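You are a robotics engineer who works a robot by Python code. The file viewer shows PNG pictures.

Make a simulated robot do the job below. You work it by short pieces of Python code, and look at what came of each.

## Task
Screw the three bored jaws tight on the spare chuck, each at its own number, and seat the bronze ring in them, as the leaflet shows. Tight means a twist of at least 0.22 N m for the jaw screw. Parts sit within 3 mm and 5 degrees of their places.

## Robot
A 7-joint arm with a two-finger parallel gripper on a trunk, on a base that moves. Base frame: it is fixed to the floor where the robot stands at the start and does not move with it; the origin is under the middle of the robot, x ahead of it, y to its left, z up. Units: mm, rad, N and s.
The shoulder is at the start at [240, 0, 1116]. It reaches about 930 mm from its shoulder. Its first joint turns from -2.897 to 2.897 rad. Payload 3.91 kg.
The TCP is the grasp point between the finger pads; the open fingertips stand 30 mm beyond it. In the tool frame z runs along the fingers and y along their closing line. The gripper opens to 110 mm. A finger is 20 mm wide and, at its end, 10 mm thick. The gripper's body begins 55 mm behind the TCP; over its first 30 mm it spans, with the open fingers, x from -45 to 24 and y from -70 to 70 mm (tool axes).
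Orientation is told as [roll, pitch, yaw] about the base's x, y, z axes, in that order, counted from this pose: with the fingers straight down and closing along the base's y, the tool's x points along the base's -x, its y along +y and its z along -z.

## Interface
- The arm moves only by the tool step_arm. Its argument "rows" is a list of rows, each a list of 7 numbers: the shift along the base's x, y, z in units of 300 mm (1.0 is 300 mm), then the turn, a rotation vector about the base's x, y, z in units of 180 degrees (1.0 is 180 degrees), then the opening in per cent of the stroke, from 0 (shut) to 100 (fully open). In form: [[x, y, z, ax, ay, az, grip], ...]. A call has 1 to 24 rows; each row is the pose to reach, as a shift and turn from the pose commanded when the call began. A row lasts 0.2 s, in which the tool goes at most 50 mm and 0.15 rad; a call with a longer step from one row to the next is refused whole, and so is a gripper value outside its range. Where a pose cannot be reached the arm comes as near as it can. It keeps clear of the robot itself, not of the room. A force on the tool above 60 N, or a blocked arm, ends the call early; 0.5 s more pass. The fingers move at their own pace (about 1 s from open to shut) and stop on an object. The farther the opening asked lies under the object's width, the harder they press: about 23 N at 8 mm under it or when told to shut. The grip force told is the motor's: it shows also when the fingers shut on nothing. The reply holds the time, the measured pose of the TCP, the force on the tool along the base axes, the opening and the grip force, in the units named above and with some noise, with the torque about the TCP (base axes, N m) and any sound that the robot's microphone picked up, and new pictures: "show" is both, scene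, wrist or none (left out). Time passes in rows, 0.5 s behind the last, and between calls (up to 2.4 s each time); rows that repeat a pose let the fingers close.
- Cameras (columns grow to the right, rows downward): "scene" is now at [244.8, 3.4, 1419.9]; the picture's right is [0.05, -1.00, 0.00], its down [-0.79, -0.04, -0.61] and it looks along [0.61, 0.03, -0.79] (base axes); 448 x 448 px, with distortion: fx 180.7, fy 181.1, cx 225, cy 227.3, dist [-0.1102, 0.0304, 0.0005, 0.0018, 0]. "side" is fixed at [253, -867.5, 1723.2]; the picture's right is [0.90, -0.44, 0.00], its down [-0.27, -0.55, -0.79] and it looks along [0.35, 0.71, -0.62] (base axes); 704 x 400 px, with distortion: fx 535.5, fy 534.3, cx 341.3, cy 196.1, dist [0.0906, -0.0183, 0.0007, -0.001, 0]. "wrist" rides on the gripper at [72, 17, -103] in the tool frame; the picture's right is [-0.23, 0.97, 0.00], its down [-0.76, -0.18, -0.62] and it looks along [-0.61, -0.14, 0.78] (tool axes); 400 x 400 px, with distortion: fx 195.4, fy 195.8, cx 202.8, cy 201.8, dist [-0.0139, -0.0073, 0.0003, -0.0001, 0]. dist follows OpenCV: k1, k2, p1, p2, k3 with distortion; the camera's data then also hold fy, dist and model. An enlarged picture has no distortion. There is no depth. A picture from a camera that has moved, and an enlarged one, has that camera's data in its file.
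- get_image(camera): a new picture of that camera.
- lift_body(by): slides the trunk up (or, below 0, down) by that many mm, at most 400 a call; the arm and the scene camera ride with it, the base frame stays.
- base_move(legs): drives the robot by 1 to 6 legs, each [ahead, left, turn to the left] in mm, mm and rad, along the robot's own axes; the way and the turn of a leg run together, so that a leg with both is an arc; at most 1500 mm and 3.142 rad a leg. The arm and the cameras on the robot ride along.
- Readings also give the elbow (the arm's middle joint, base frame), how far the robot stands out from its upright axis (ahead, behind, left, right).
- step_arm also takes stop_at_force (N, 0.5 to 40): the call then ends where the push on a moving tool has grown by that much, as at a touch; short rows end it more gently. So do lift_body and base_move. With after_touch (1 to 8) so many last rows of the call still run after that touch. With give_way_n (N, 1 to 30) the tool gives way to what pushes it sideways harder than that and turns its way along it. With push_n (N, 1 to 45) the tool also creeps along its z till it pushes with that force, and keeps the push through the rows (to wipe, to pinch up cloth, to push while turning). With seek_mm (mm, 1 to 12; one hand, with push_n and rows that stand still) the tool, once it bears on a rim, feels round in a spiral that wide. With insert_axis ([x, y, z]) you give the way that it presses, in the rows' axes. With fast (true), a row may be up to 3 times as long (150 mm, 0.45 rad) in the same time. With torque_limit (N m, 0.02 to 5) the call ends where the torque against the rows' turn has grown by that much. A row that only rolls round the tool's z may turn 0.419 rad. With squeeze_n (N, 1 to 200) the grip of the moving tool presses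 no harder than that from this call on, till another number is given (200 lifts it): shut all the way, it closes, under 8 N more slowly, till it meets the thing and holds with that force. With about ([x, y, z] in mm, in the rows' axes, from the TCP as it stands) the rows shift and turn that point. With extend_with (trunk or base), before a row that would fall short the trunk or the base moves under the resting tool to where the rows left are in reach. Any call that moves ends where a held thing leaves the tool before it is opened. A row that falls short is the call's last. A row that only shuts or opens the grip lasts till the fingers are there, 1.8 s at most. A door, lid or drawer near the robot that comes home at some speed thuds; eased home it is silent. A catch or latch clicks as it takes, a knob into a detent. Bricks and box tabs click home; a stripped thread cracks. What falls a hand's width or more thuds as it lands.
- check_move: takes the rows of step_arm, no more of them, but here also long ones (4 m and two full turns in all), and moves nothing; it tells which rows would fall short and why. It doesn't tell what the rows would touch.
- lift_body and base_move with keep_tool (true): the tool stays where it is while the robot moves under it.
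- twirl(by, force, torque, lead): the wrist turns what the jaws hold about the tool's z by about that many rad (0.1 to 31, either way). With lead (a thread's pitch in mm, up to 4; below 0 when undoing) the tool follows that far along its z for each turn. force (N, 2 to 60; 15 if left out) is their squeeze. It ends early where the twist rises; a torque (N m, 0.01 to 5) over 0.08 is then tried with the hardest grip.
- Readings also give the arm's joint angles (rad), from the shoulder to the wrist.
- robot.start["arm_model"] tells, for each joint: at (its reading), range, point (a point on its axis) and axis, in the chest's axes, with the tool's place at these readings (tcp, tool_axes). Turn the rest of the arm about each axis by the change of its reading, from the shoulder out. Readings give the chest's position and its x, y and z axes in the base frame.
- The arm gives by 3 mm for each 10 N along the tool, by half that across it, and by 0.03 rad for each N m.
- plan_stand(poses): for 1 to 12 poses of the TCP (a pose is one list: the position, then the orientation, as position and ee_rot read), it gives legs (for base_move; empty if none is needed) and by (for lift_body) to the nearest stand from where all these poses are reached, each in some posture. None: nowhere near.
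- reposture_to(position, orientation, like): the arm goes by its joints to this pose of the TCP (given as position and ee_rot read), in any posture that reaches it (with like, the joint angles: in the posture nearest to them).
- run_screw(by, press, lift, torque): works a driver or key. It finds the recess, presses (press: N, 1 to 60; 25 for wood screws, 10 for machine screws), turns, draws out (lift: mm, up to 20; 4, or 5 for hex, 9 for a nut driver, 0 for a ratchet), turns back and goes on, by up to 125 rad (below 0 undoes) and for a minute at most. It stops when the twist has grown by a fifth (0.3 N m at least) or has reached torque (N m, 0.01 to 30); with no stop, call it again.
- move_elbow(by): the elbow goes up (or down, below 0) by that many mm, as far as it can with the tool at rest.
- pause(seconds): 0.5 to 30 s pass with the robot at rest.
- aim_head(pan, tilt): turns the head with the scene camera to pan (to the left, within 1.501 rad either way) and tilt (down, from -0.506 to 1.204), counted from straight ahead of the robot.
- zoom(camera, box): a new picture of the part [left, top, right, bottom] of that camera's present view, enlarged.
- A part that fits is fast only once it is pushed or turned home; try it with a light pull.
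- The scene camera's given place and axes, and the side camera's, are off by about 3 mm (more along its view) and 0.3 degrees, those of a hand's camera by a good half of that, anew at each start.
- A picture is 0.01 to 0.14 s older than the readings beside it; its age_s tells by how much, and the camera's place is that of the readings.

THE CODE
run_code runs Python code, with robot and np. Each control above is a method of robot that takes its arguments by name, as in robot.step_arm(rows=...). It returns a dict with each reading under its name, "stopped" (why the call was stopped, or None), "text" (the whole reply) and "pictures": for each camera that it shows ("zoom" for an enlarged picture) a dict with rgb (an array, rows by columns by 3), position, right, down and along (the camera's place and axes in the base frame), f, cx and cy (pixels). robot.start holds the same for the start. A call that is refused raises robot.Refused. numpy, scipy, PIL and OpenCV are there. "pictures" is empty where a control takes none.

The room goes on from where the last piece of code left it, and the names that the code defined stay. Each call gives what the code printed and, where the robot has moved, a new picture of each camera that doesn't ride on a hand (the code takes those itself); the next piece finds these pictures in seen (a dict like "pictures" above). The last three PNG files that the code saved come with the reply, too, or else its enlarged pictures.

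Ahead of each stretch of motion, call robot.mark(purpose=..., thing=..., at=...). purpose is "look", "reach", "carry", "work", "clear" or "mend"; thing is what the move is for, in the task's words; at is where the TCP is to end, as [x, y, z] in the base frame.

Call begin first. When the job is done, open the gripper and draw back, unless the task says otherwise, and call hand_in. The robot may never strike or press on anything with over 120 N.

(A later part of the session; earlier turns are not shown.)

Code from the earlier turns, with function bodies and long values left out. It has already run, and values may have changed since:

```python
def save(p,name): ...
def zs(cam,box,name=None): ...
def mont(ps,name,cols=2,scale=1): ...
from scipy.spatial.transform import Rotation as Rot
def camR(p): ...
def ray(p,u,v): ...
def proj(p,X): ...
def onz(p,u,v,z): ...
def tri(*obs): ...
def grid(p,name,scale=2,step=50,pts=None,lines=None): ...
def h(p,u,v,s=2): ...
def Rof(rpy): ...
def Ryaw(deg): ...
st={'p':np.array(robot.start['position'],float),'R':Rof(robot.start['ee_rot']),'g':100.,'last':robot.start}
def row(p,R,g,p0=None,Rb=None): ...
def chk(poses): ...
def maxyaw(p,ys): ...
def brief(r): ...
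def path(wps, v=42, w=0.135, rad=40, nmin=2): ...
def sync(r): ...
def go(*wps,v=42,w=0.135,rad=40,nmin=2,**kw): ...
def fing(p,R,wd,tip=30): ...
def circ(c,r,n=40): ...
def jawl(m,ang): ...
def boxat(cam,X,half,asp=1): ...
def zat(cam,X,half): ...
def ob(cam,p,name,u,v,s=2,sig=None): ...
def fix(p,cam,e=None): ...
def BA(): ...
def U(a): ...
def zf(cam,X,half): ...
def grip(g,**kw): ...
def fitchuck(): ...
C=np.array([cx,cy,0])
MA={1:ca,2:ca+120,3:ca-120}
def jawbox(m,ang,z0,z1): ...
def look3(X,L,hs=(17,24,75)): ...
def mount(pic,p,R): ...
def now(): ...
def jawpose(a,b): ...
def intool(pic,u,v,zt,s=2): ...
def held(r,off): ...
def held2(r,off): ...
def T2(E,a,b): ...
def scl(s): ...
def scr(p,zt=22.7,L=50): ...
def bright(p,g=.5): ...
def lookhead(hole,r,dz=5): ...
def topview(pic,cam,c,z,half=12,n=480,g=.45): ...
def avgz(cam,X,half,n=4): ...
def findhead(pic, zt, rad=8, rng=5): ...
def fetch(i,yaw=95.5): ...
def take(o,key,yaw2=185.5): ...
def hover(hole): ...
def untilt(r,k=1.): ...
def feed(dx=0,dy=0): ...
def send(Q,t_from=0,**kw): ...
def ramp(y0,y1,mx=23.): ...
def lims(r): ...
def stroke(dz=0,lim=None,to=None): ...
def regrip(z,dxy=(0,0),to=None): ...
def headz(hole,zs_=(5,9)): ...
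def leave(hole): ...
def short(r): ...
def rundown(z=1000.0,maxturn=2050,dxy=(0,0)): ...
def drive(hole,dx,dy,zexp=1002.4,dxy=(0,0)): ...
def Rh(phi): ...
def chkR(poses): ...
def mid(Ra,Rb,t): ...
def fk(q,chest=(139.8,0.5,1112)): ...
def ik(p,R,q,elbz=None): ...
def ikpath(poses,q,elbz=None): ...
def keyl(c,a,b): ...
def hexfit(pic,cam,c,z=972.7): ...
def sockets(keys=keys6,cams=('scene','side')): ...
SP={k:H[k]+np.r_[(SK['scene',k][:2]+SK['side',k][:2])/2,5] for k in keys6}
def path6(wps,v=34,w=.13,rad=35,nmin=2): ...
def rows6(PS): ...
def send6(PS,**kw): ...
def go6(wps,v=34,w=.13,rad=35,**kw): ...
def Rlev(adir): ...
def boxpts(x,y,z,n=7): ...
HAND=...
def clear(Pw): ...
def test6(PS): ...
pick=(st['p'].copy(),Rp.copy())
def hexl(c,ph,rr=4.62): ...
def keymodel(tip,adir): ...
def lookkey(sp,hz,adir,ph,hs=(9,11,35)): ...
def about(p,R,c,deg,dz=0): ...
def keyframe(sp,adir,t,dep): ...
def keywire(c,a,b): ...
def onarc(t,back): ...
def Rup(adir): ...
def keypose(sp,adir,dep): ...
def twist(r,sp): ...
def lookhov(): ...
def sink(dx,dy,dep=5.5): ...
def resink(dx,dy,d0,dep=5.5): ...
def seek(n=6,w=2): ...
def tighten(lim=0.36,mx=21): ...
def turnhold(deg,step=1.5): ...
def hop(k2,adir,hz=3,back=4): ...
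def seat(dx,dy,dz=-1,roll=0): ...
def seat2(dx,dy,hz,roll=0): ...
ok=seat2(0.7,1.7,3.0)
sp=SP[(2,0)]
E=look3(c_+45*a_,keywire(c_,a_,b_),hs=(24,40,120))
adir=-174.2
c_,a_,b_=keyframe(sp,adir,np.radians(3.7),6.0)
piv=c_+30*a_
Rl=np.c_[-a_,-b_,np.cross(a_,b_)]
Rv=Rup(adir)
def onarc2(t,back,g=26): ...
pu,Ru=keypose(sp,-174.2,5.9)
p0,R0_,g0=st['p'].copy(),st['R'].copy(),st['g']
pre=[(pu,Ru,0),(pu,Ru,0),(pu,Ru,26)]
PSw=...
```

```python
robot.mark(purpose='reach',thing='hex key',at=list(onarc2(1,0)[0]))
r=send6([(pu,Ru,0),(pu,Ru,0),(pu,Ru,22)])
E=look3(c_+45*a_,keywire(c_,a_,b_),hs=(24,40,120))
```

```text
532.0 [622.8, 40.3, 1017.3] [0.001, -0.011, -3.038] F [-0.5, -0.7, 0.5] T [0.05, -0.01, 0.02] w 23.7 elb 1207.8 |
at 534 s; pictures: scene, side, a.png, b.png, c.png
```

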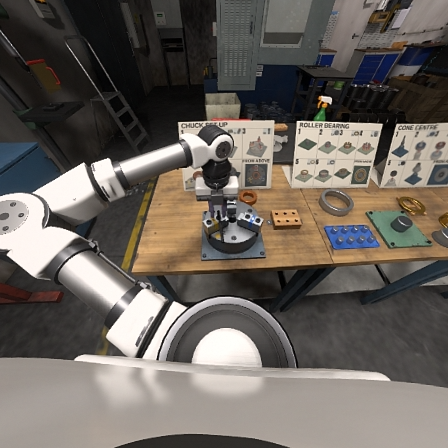

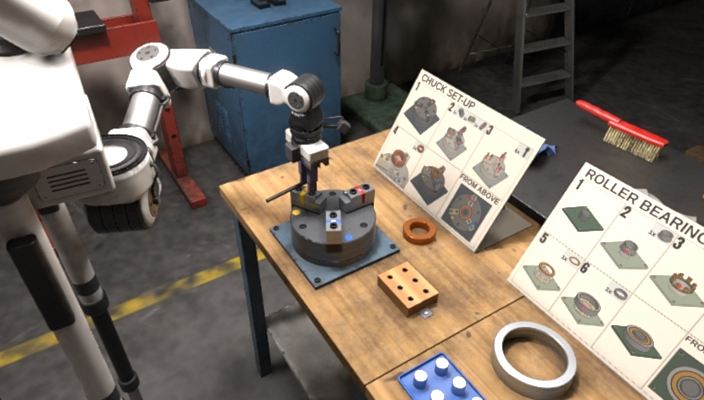

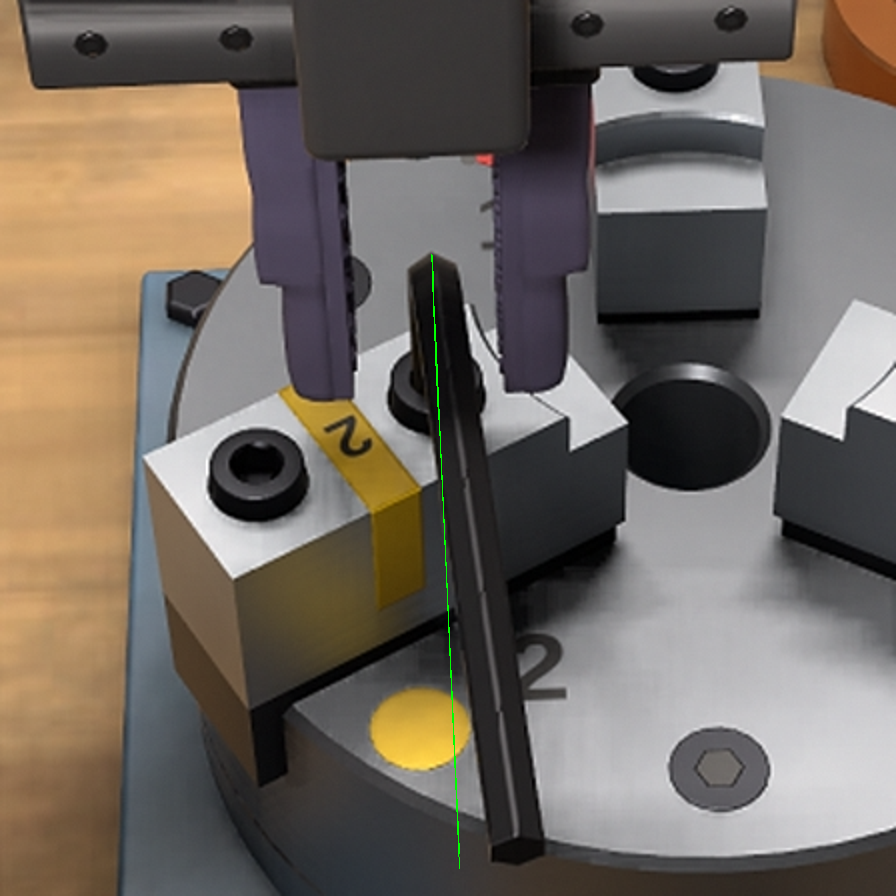

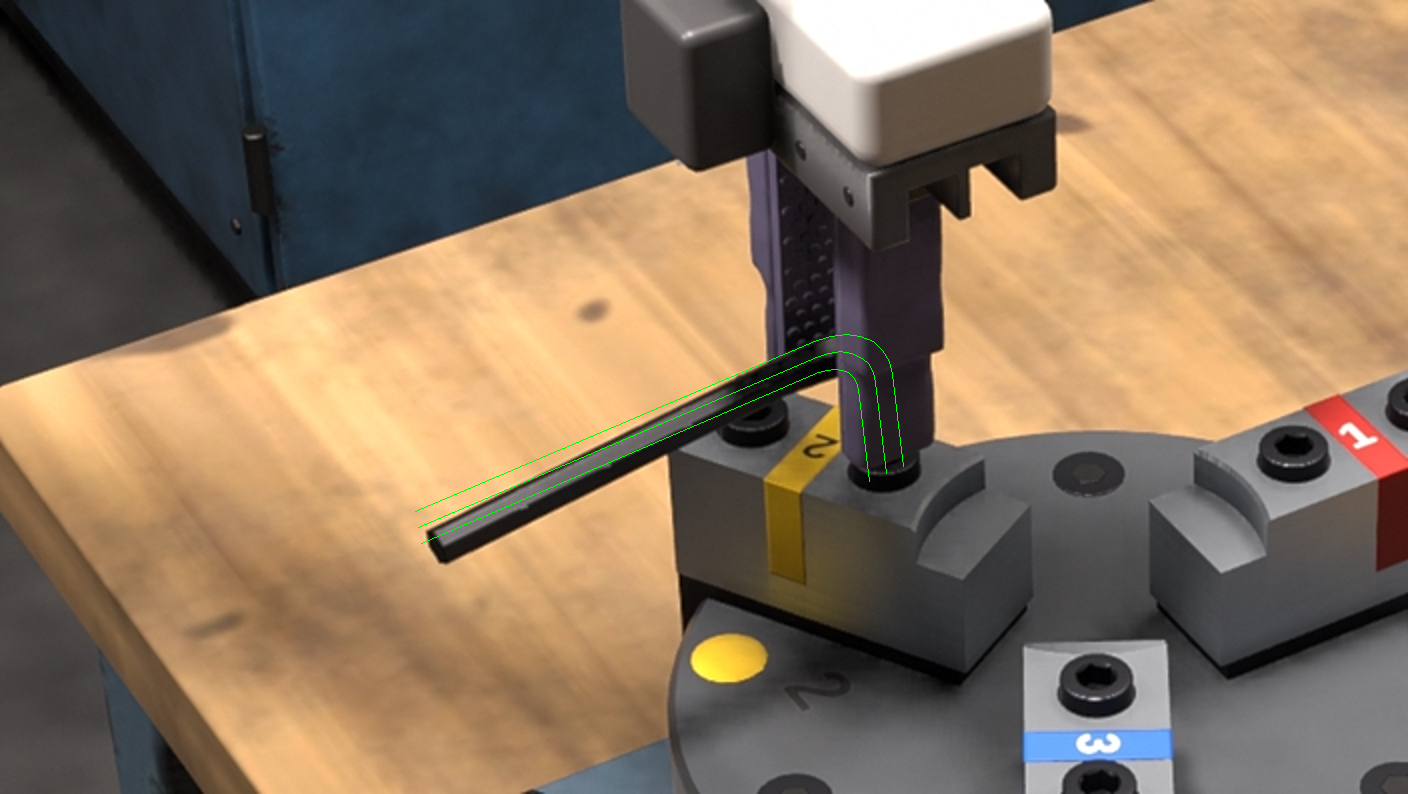

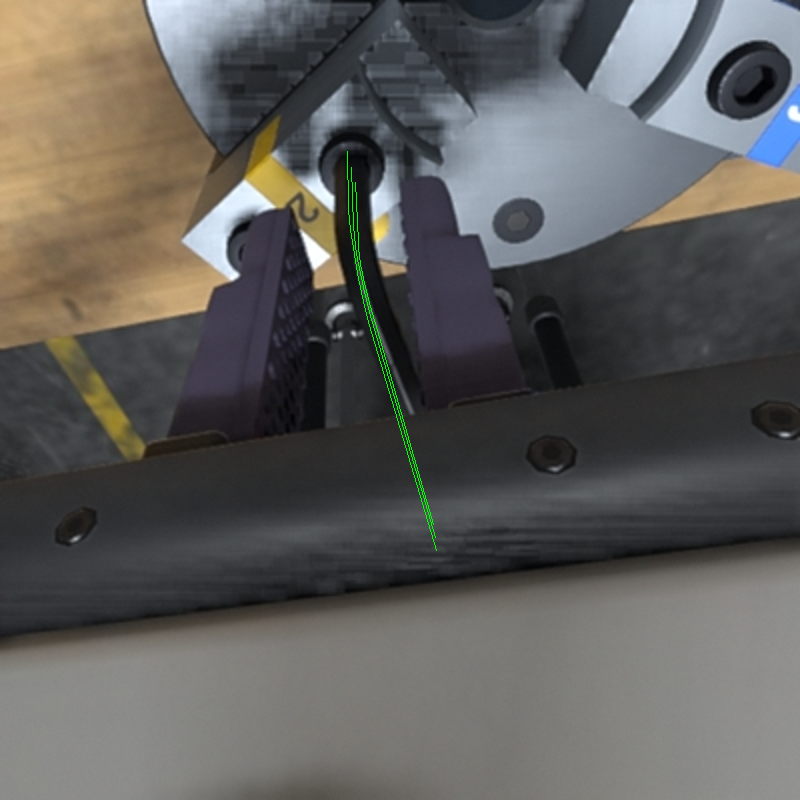

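```python
Xt,e=tri(h(fix(E[0],'scene'),517,851),h(fix(E[1],'side'),436,547));print(Xt,e)
d=Xt-sp;adir=np.degrees(np.arctan2(d[1],d[0]))
best=min((np.linalg.norm((lambda k:k[0]+115.2*k[1])(keyframe(sp,adir,np.radians(t),6.0))-Xt),t) for t in np.arange(0,8,.1));print(adir,best)
c_,a_,b_=keyframe(sp,adir,np.radians(best[1]),6.0)
piv=c_+30*a_
Rl=np.c_[-a_,-b_,np.cross(a_,b_)];Rv=Rup(adir)
# resync to the real pose
ps=[now() for _ in range(4)];pn=np.mean([p for p,_ in ps],axis=0);en=np.mean([e for _,e in ps],axis=0);print(pn,en,st['p'],st['last']['position'])
```

```text
[ 513.24   20.03 1000.67] 0.1060131240345991
-170.07210280968235 (np.float64(0.24474399673553043), np.float64(3.7))
[ 623.46   41.15 1017.56] [ 0.   -0.01 -3.04] [ 620.02   39.37 1016.3 ] [622.8, 40.3, 1017.3]
at 534 s; pictures: none, as the robot has not moved
```

```python
st['p']=np.array([623.1,40.7,1017.4]);st['R']=Rof([0.001,-0.011,-3.039])
def onarc2(t,back,g=22):
    R=mid(Rv,Rl,t);return (piv-R[:,2]*(26.0+back),R,g)
PSw=path6([(st['p']+[0,0,10]+10*a_,mid(st['R'],Rv,.6),22),onarc2(.1,2),onarc2(.3,4),onarc2(.5,4),onarc2(.7,4),onarc2(.88,3),onarc2(1,0)],v=12,w=.1,rad=10)
test6(PSw)
robot.mark(purpose='reach',thing='hex key',at=list(PSw[-1][0]))
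r=send6(PSw)
print(st['p'],now()[0], Rot.from_matrix(Rof(r['ee_rot'])@Rl.T).as_rotvec())
E=look3(piv,keywire(c_,a_,b_)+fing(st['p'],st['R'],24),hs=(20,30,90))
```

```text
clear [chuck,bench,j1,j2,j3,leaflet] [ 33.  83. 110.  29. 104. 273.] 19
every row is in reach
538.0 [589.9, 59.5, 1006.4] [1.571, 0.068, -2.959] F [0.0, -0.2, -0.5] T [0.0, -0.01, 0.0] w 23.7 elb 855.9 |  
[ 592.74   60.34 1006.19] [ 592.16   59.75 1006.57] [ 0.   -0.    0.01]
at 538 s; pictures: scene, side, a.png, b.png, c.png
```

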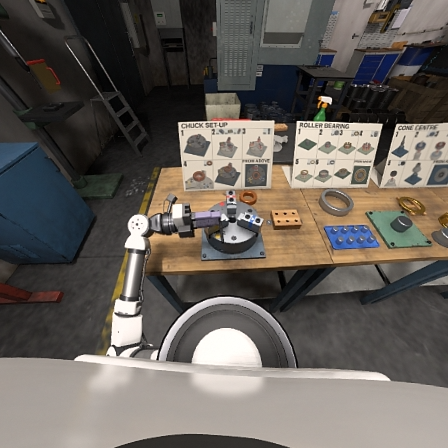

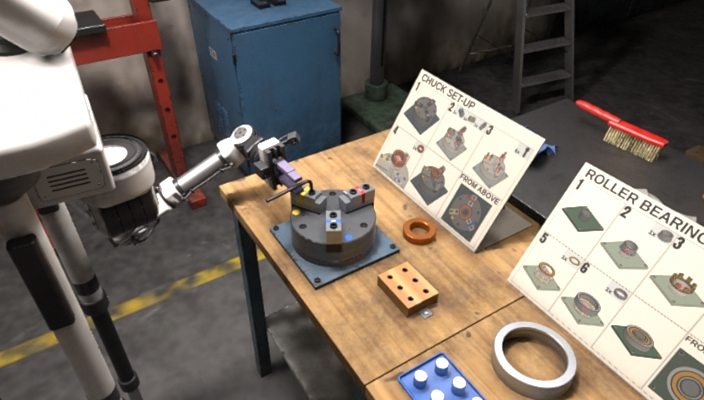

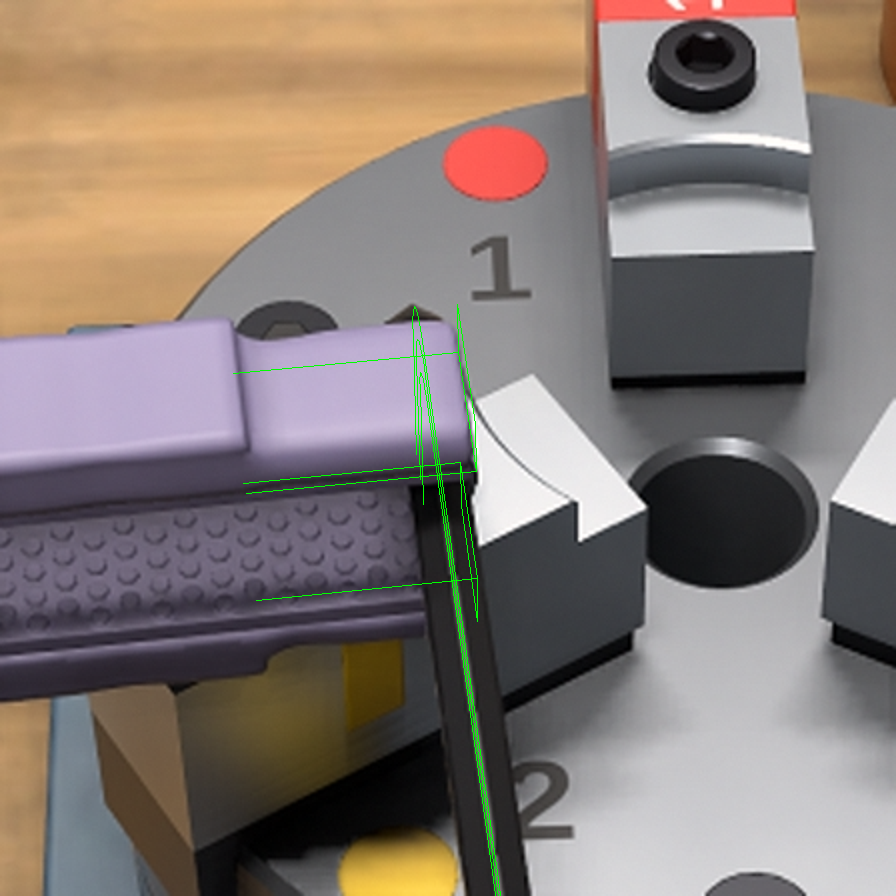

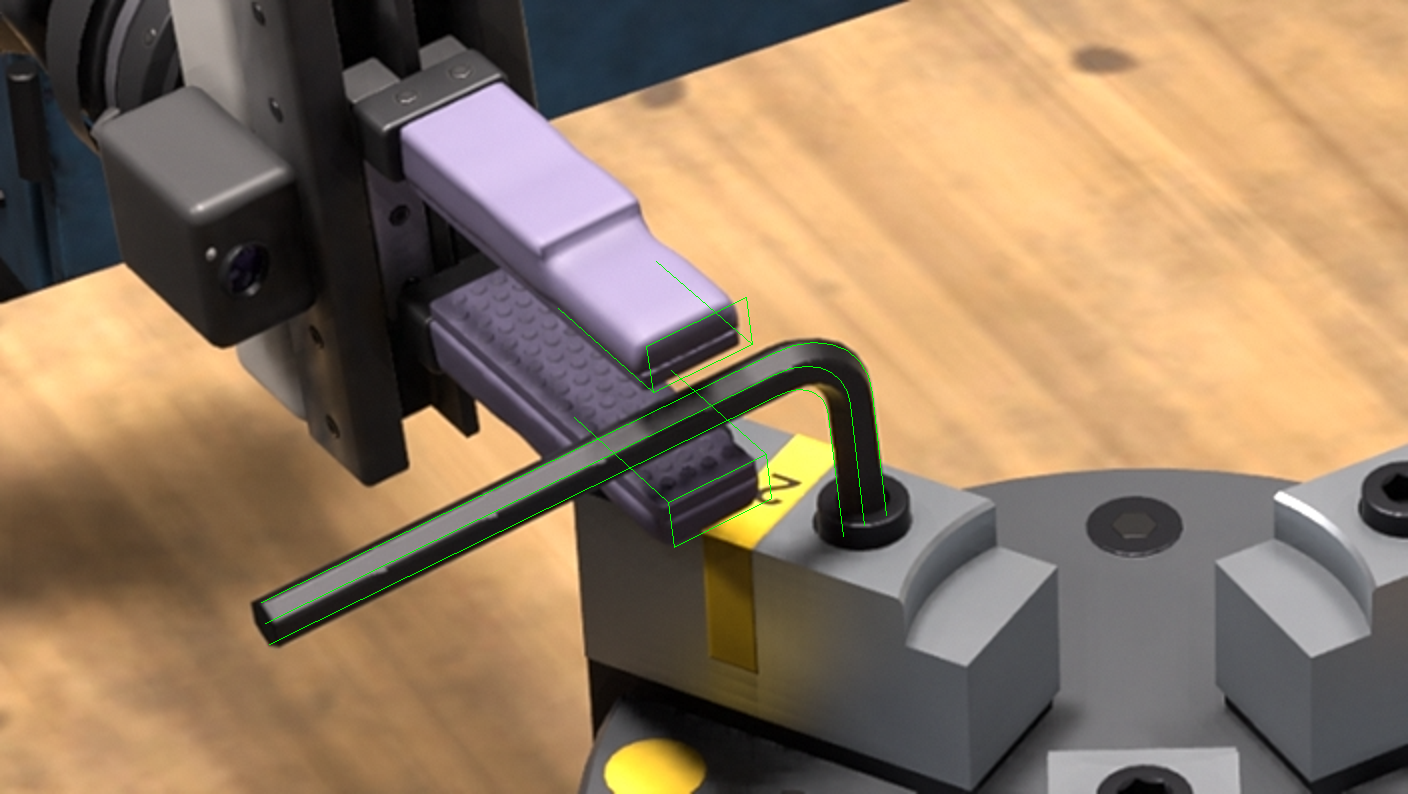

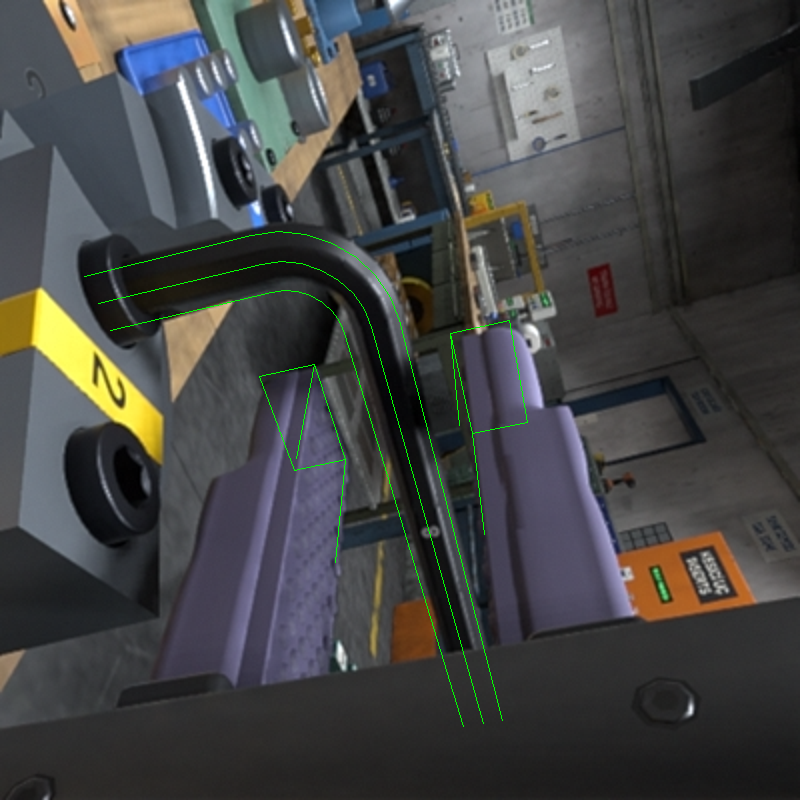

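```python
pg=st['p']+0.8*Rl[:,2];Rg=st['R']
r=send6([(pg,Rg,10),(pg,Rg,0),(pg,Rg,0),(pg,Rg,0)])
print(r['grip_force'])
robot.mark(purpose='carry',thing='hex key',at=list(pick[0]))
if 5<r['gripper_width']<11:
    r=send6([(pg-d*b_,Rg,0) for d in (2,5,9,15,24,32)])
cc=c_-32*b_
E=look3(piv-32*b_,keywire(cc,a_,b_)+fing(st['p'],st['R'],8),hs=(22,30,90))
```

```text
539.6 [592.4, 58.5, 1006.4] [1.573, 0.068, -2.961] F [-0.8, 0.8, 1.0] T [-0.05, -0.01, -0.03] w 7.9 elb 854.5 |  
22.8
541.3 [590.0, 58.3, 1037.8] [1.571, 0.068, -2.961] F [0.0, 1.2, -0.7] T [-0.01, 0.02, 0.0] w 7.9 elb 869.9 |
at 541 s; pictures: scene, side, a.png, b.png, c.png
```

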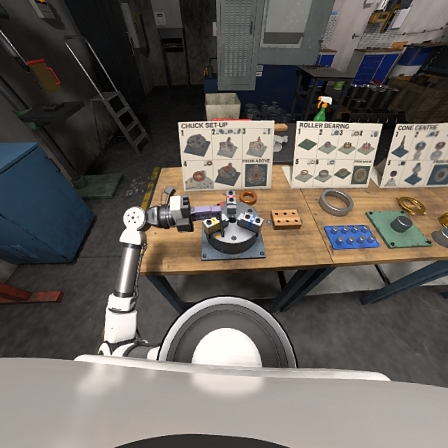

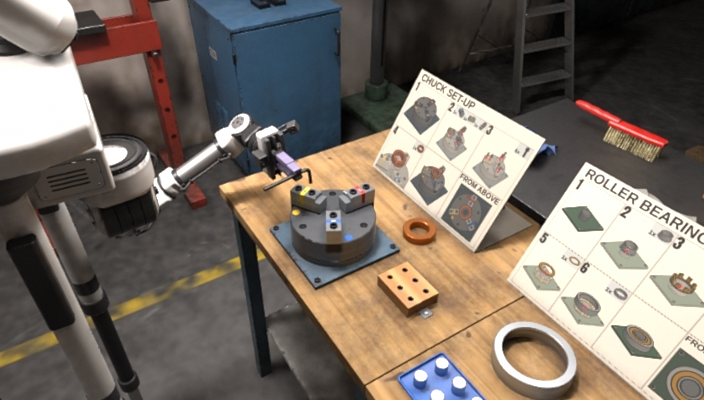

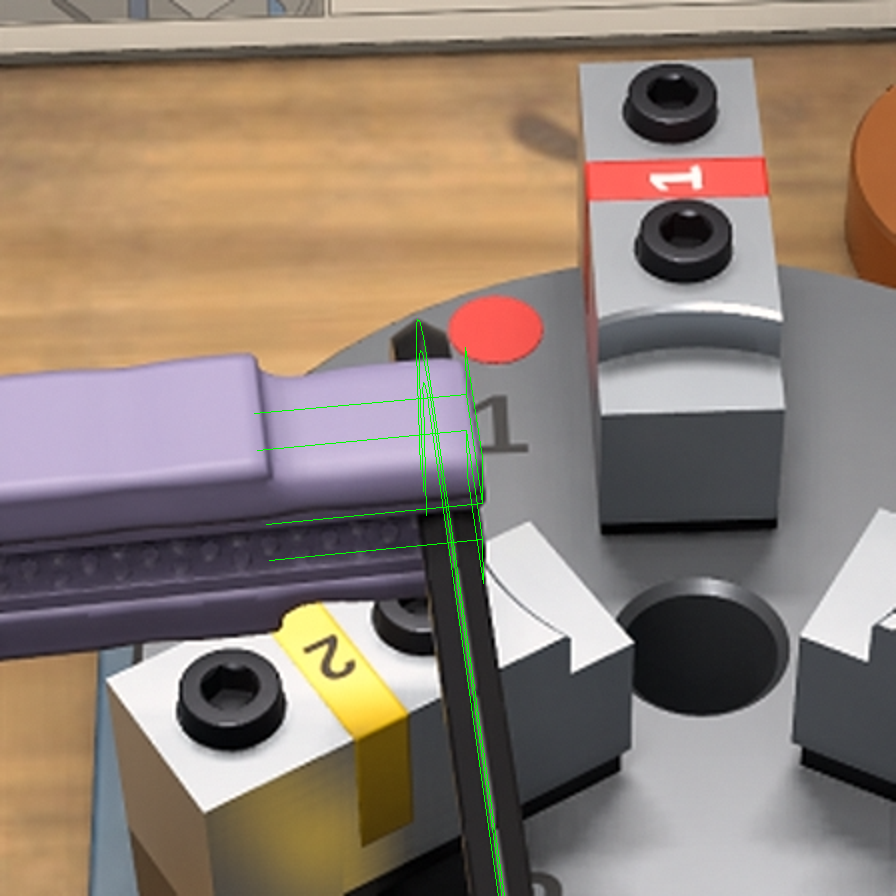

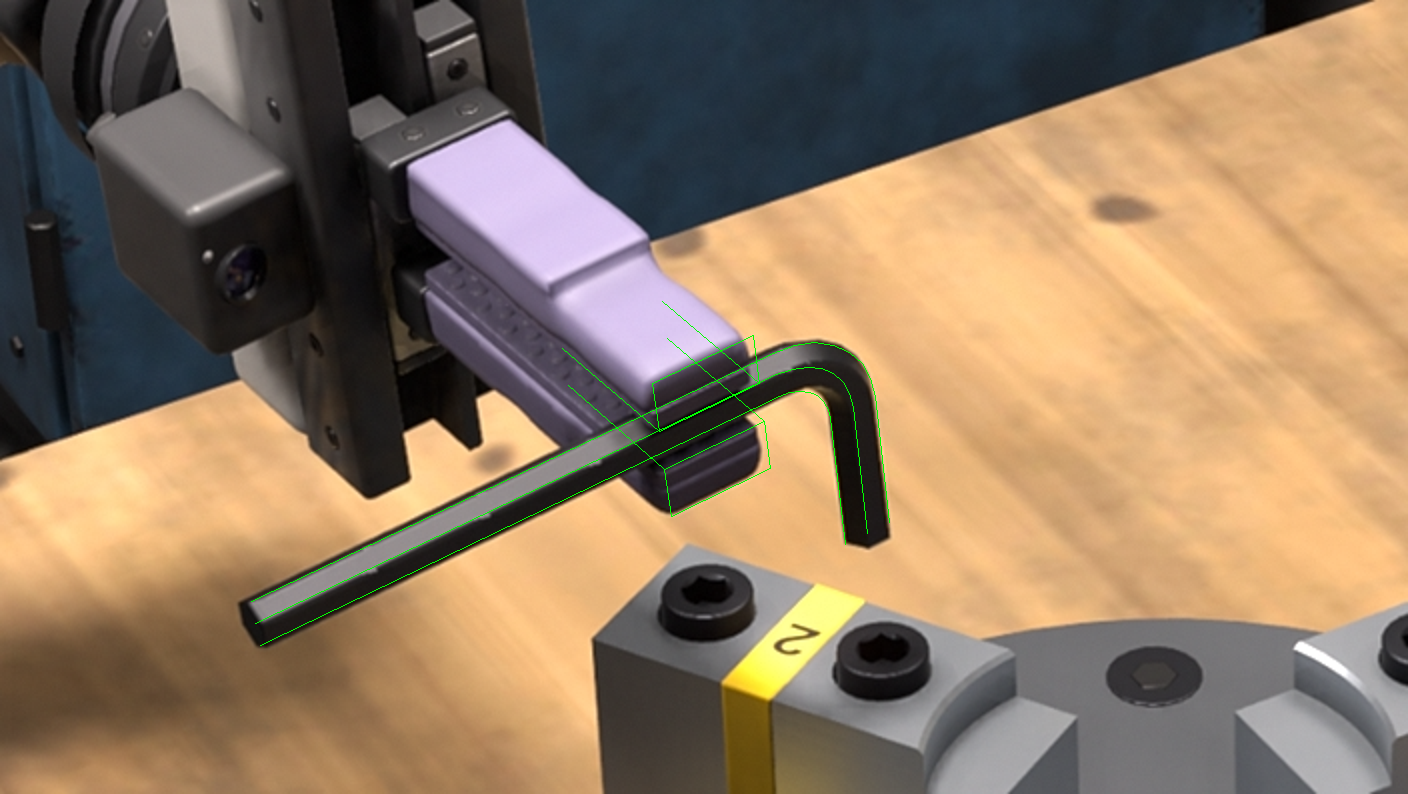

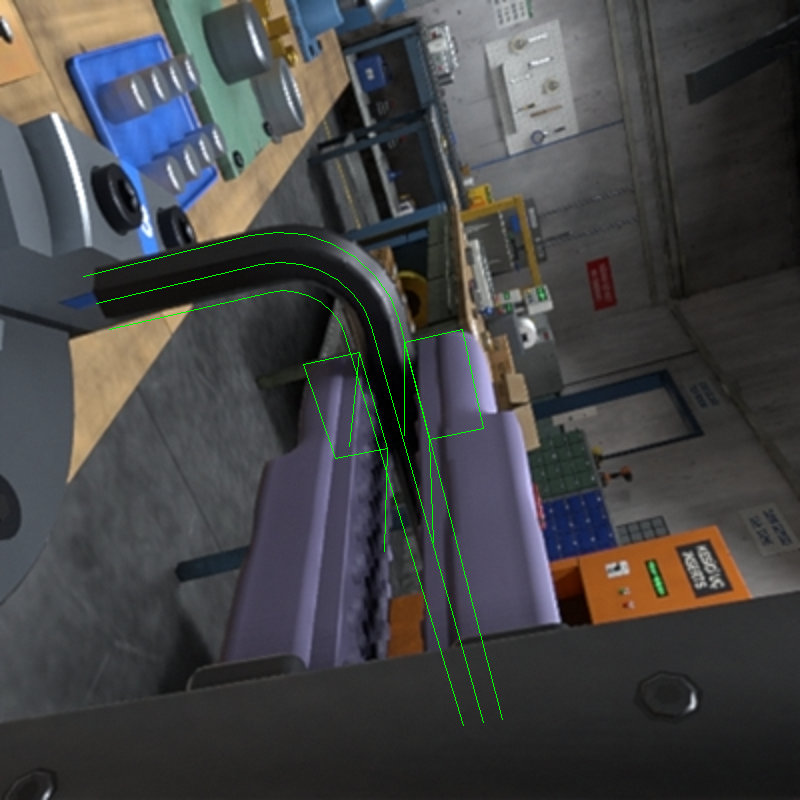

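```python
Rp=pick[1];pp=pick[0]
Rs=st['R']
PSk=path6([(np.array([615,105,1062.]),mid(Rs,Rp,.2),0),(np.array([715,172,1045.]),mid(Rs,Rp,.65),0),(np.array([815,182,950.]),Rp,0),(pp+[-1,0,30],Rp,0),(pp+[-1,0,9],Rp,0)],v=30,w=.12,rad=40)
test6(PSk)
KW=np.array([[30.3,-41.5,26],[30.3,0,26],[-85,0,26],[-30,0,26],[0,0,30]])
print(np.min([clear(p+KW@R.T) for p,R,g in PSk[:-5]],axis=0))
RC=np.array([859.7,-75.8,860.])
Lr=[circ(RC,40),circ(RC,25),circ(RC-[0,0,20.4],40)]
ER=[avgz('scene',RC-[0,0,8],13),avgz('side',RC-[0,0,8],20)]
grid(fix(ER[0],'scene'),'a.png',2,lines=Lr);grid(fix(ER[1],'side'),'b.png',2,lines=Lr)
pk=zat('side',pp-[20,0,30],60);grid(fix(pk,'side'),'c.png',1.4,lines=[[[856.1,181.9,843],[741,185.7,843]],[[856.1,181.9,843],[857.2,223.3,843]]])
```

```text
clear [chuck,bench,j1,j2,j3,leaflet] [ 64.  86.  92.  41. 154.  34.] 17
every row is in reach
[ 76. 105.  71.  29.  77. 136.]
at 541 s; pictures: scene, side, a.png, b.png, c.png
```

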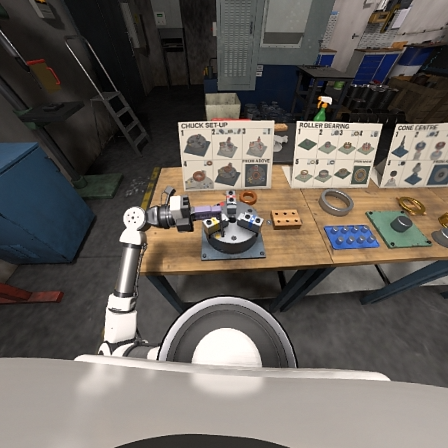

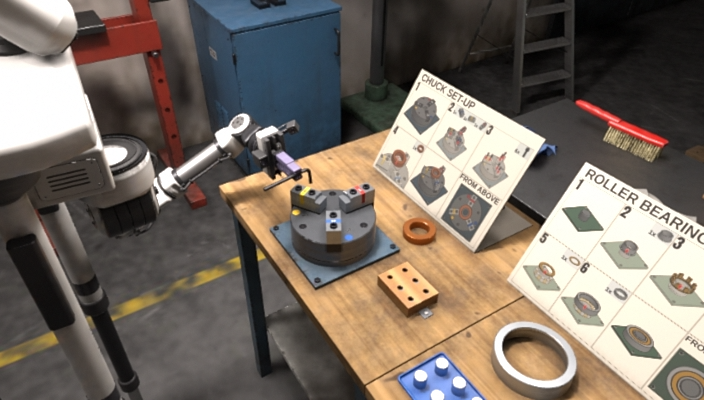

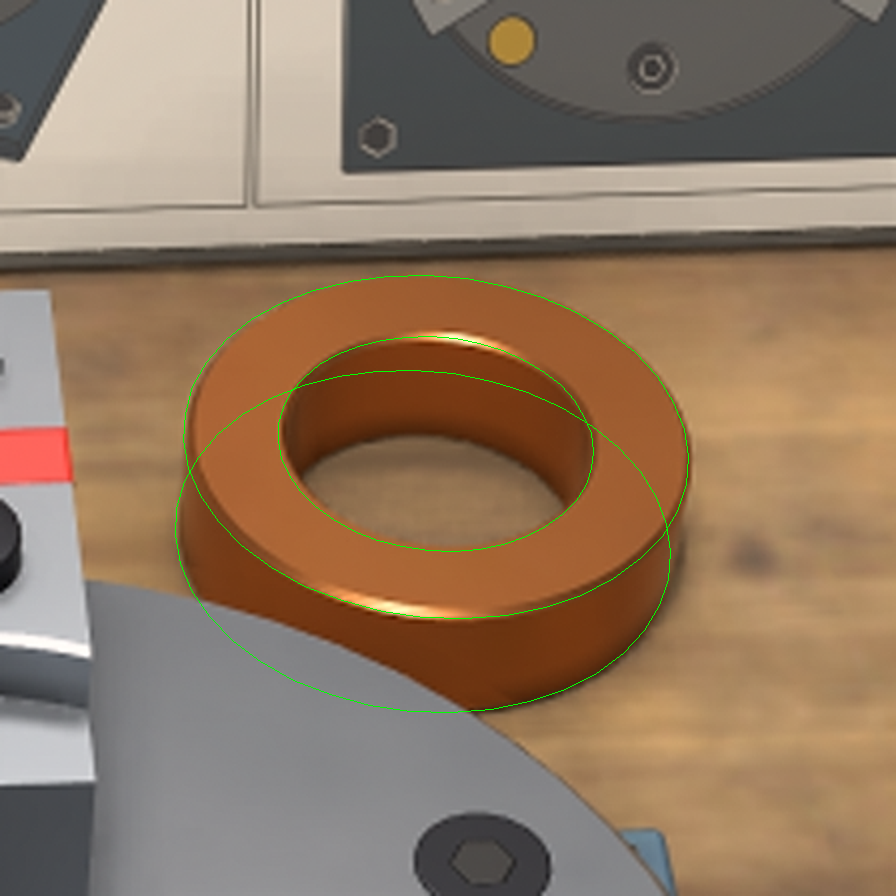

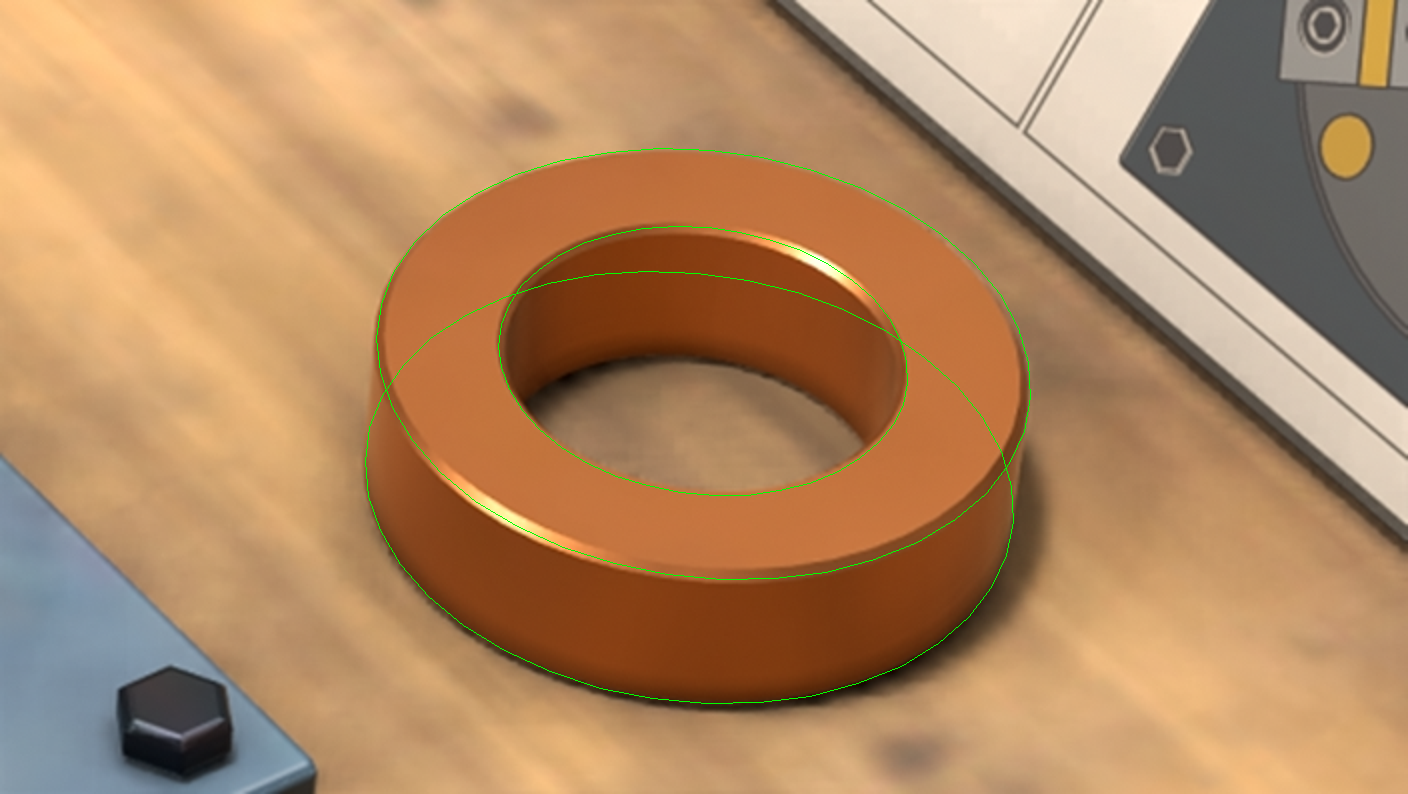

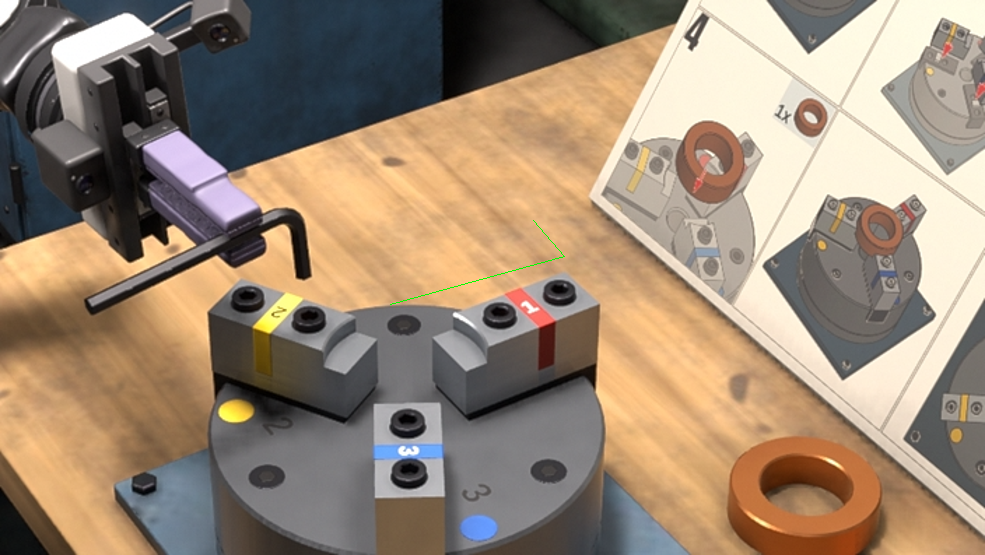

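```python
r=send6(PSk)
p,R=st['p'],st['R']
cK=p+R@np.array([31.5,0,26]);aK_=-R[:,0];bK=-R[:,1]
print(now())
E=look3(cK+35*aK_+10*bK,keywire(cK,aK_,bK)+fing(p,R,8),hs=(20,32,120))
```

```text
545.2 [824.1, 181.2, 877.7] [-0.004, 0.004, 3.107] F [-0.5, 0.3, -0.2] T [0.05, 0.01, -0.02] w 7.9 elb 1105.2 |  
(array([824.12, 181.06, 879.26]), array([-0.  ,  0.  ,  3.11]))
at 545 s; pictures: scene, side, a.png, b.png, c.png
```

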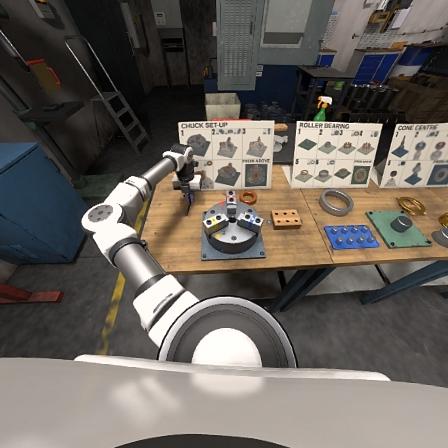

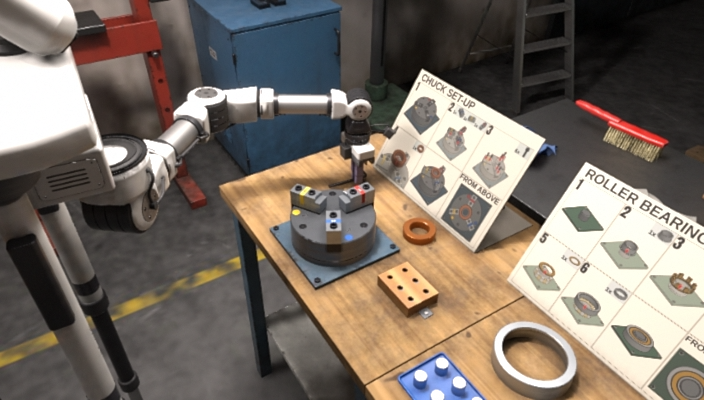

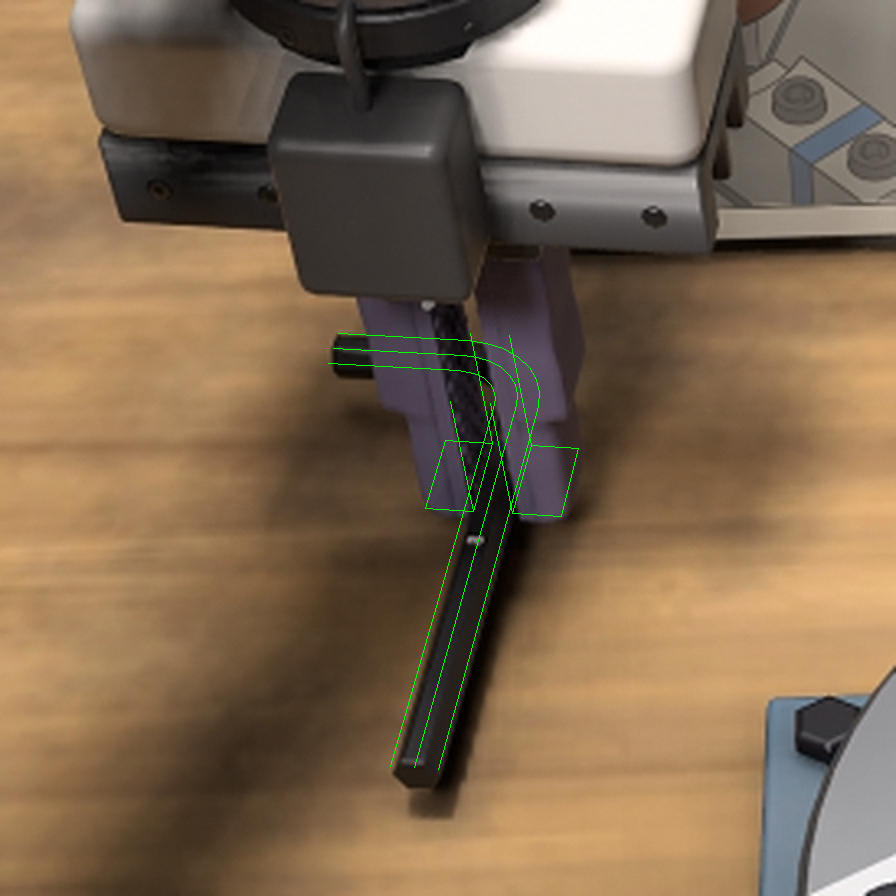

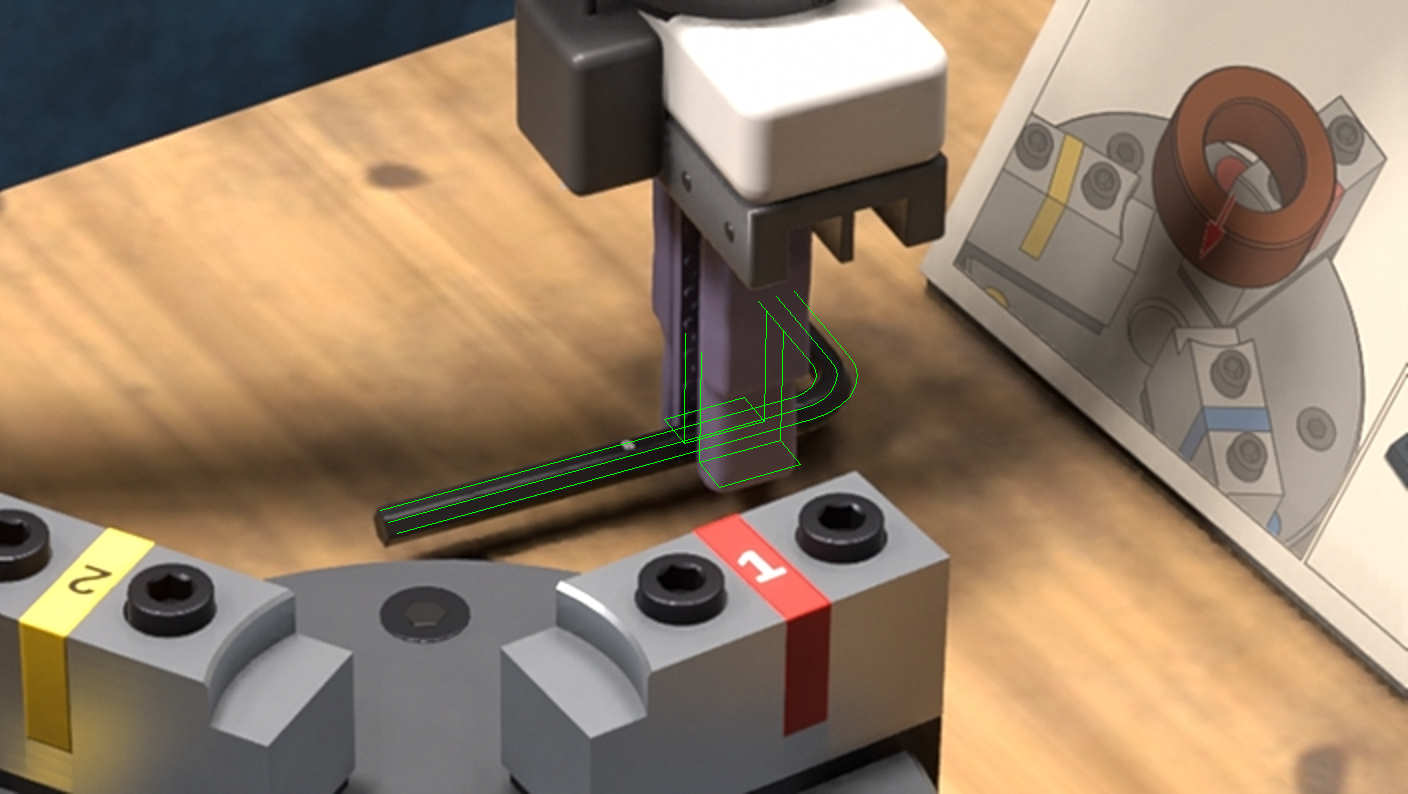

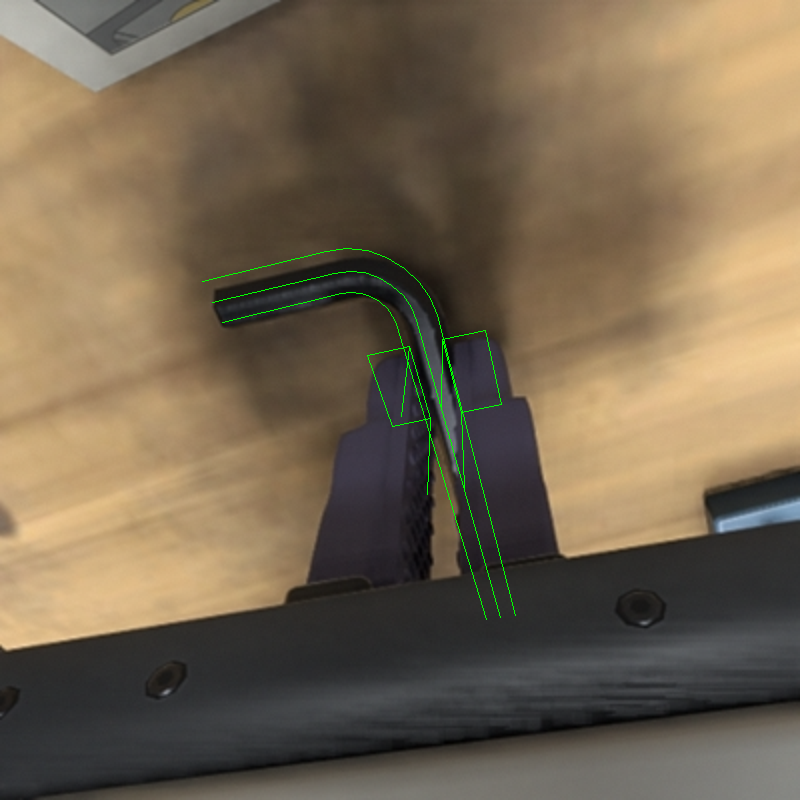

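```python
p,R=st['p'].copy(),st['R']
robot.mark(purpose='carry',thing='hex key',at=list(p-[0,0,9]))
r=send6([(p-[0,0,d],R,0) for d in (3,5.5,7,8,9,10,11,12)],stop_at_force=3)
print(r['text'][:300]);print(now())
# the jaws' steps, measured while the chuck is in free view
def stepl(j,zs_,rs):
    u=U(MA[j]);v=U(MA[j]+90);Cc=np.array([C[0],C[1],0])
    arc=lambda z:[Cc+np.sqrt(rs*rs-t*t)*u+t*v+[0,0,z] for t in np.linspace(-15,15,9)]
    return [arc(967.7),arc(zs_),[arc(zs_)[0],Cc+20*u-15*v+[0,0,zs_],Cc+20*u+15*v+[0,0,zs_],arc(zs_)[-1]]]
Ls=sum([stepl(j,958.7,40.5) for j in(1,2,3)],[])
Cm=np.array([C[0],C[1],962.])
EJ=[avgz('scene',Cm,17),avgz('side',Cm,22)]
grid(fix(EJ[0],'scene'),'a.png',2,lines=Ls);grid(fix(EJ[1],'side'),'b.png',2,lines=Ls)
cK=st['p']+R@np.array([30.5,0,26])
grid(fix(zat('side',cK+35*aK_,32),'side'),'c.png',1.4)
```

```text
547.4 [824.4, 182.0, 870.4] [-0.004, 0.003, 3.107] F [-0.4, 0.2, 0.4] T [-0.03, -0.01, -0.02] w 7.9 elb 1101.0 | stopped in row 8: the force on the tool changed by as much as was aske 
clock: 547.4
position: [824.4, 182.0, 870.4]
ee_rot: [-0.004, 0.003, 3.107]
force: [-0.4, 0.2, 0.4]
wrist_torque: [-0.03, -0.01, -0.02]
gripper_width: 7.9
grip_force: 22.9
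joint angles: [-0.962, 1.559, 1.644, 1.325, 1.573, 1.496, -0.33]
elbow: [474.5, 276.2, 1101.0]
joints allow a turn about the too
(array([824.72, 181.42, 870.68]), array([-0.  ,  0.  ,  3.11]))
at 547 s; pictures: scene, side, a.png, b.png, c.png
```

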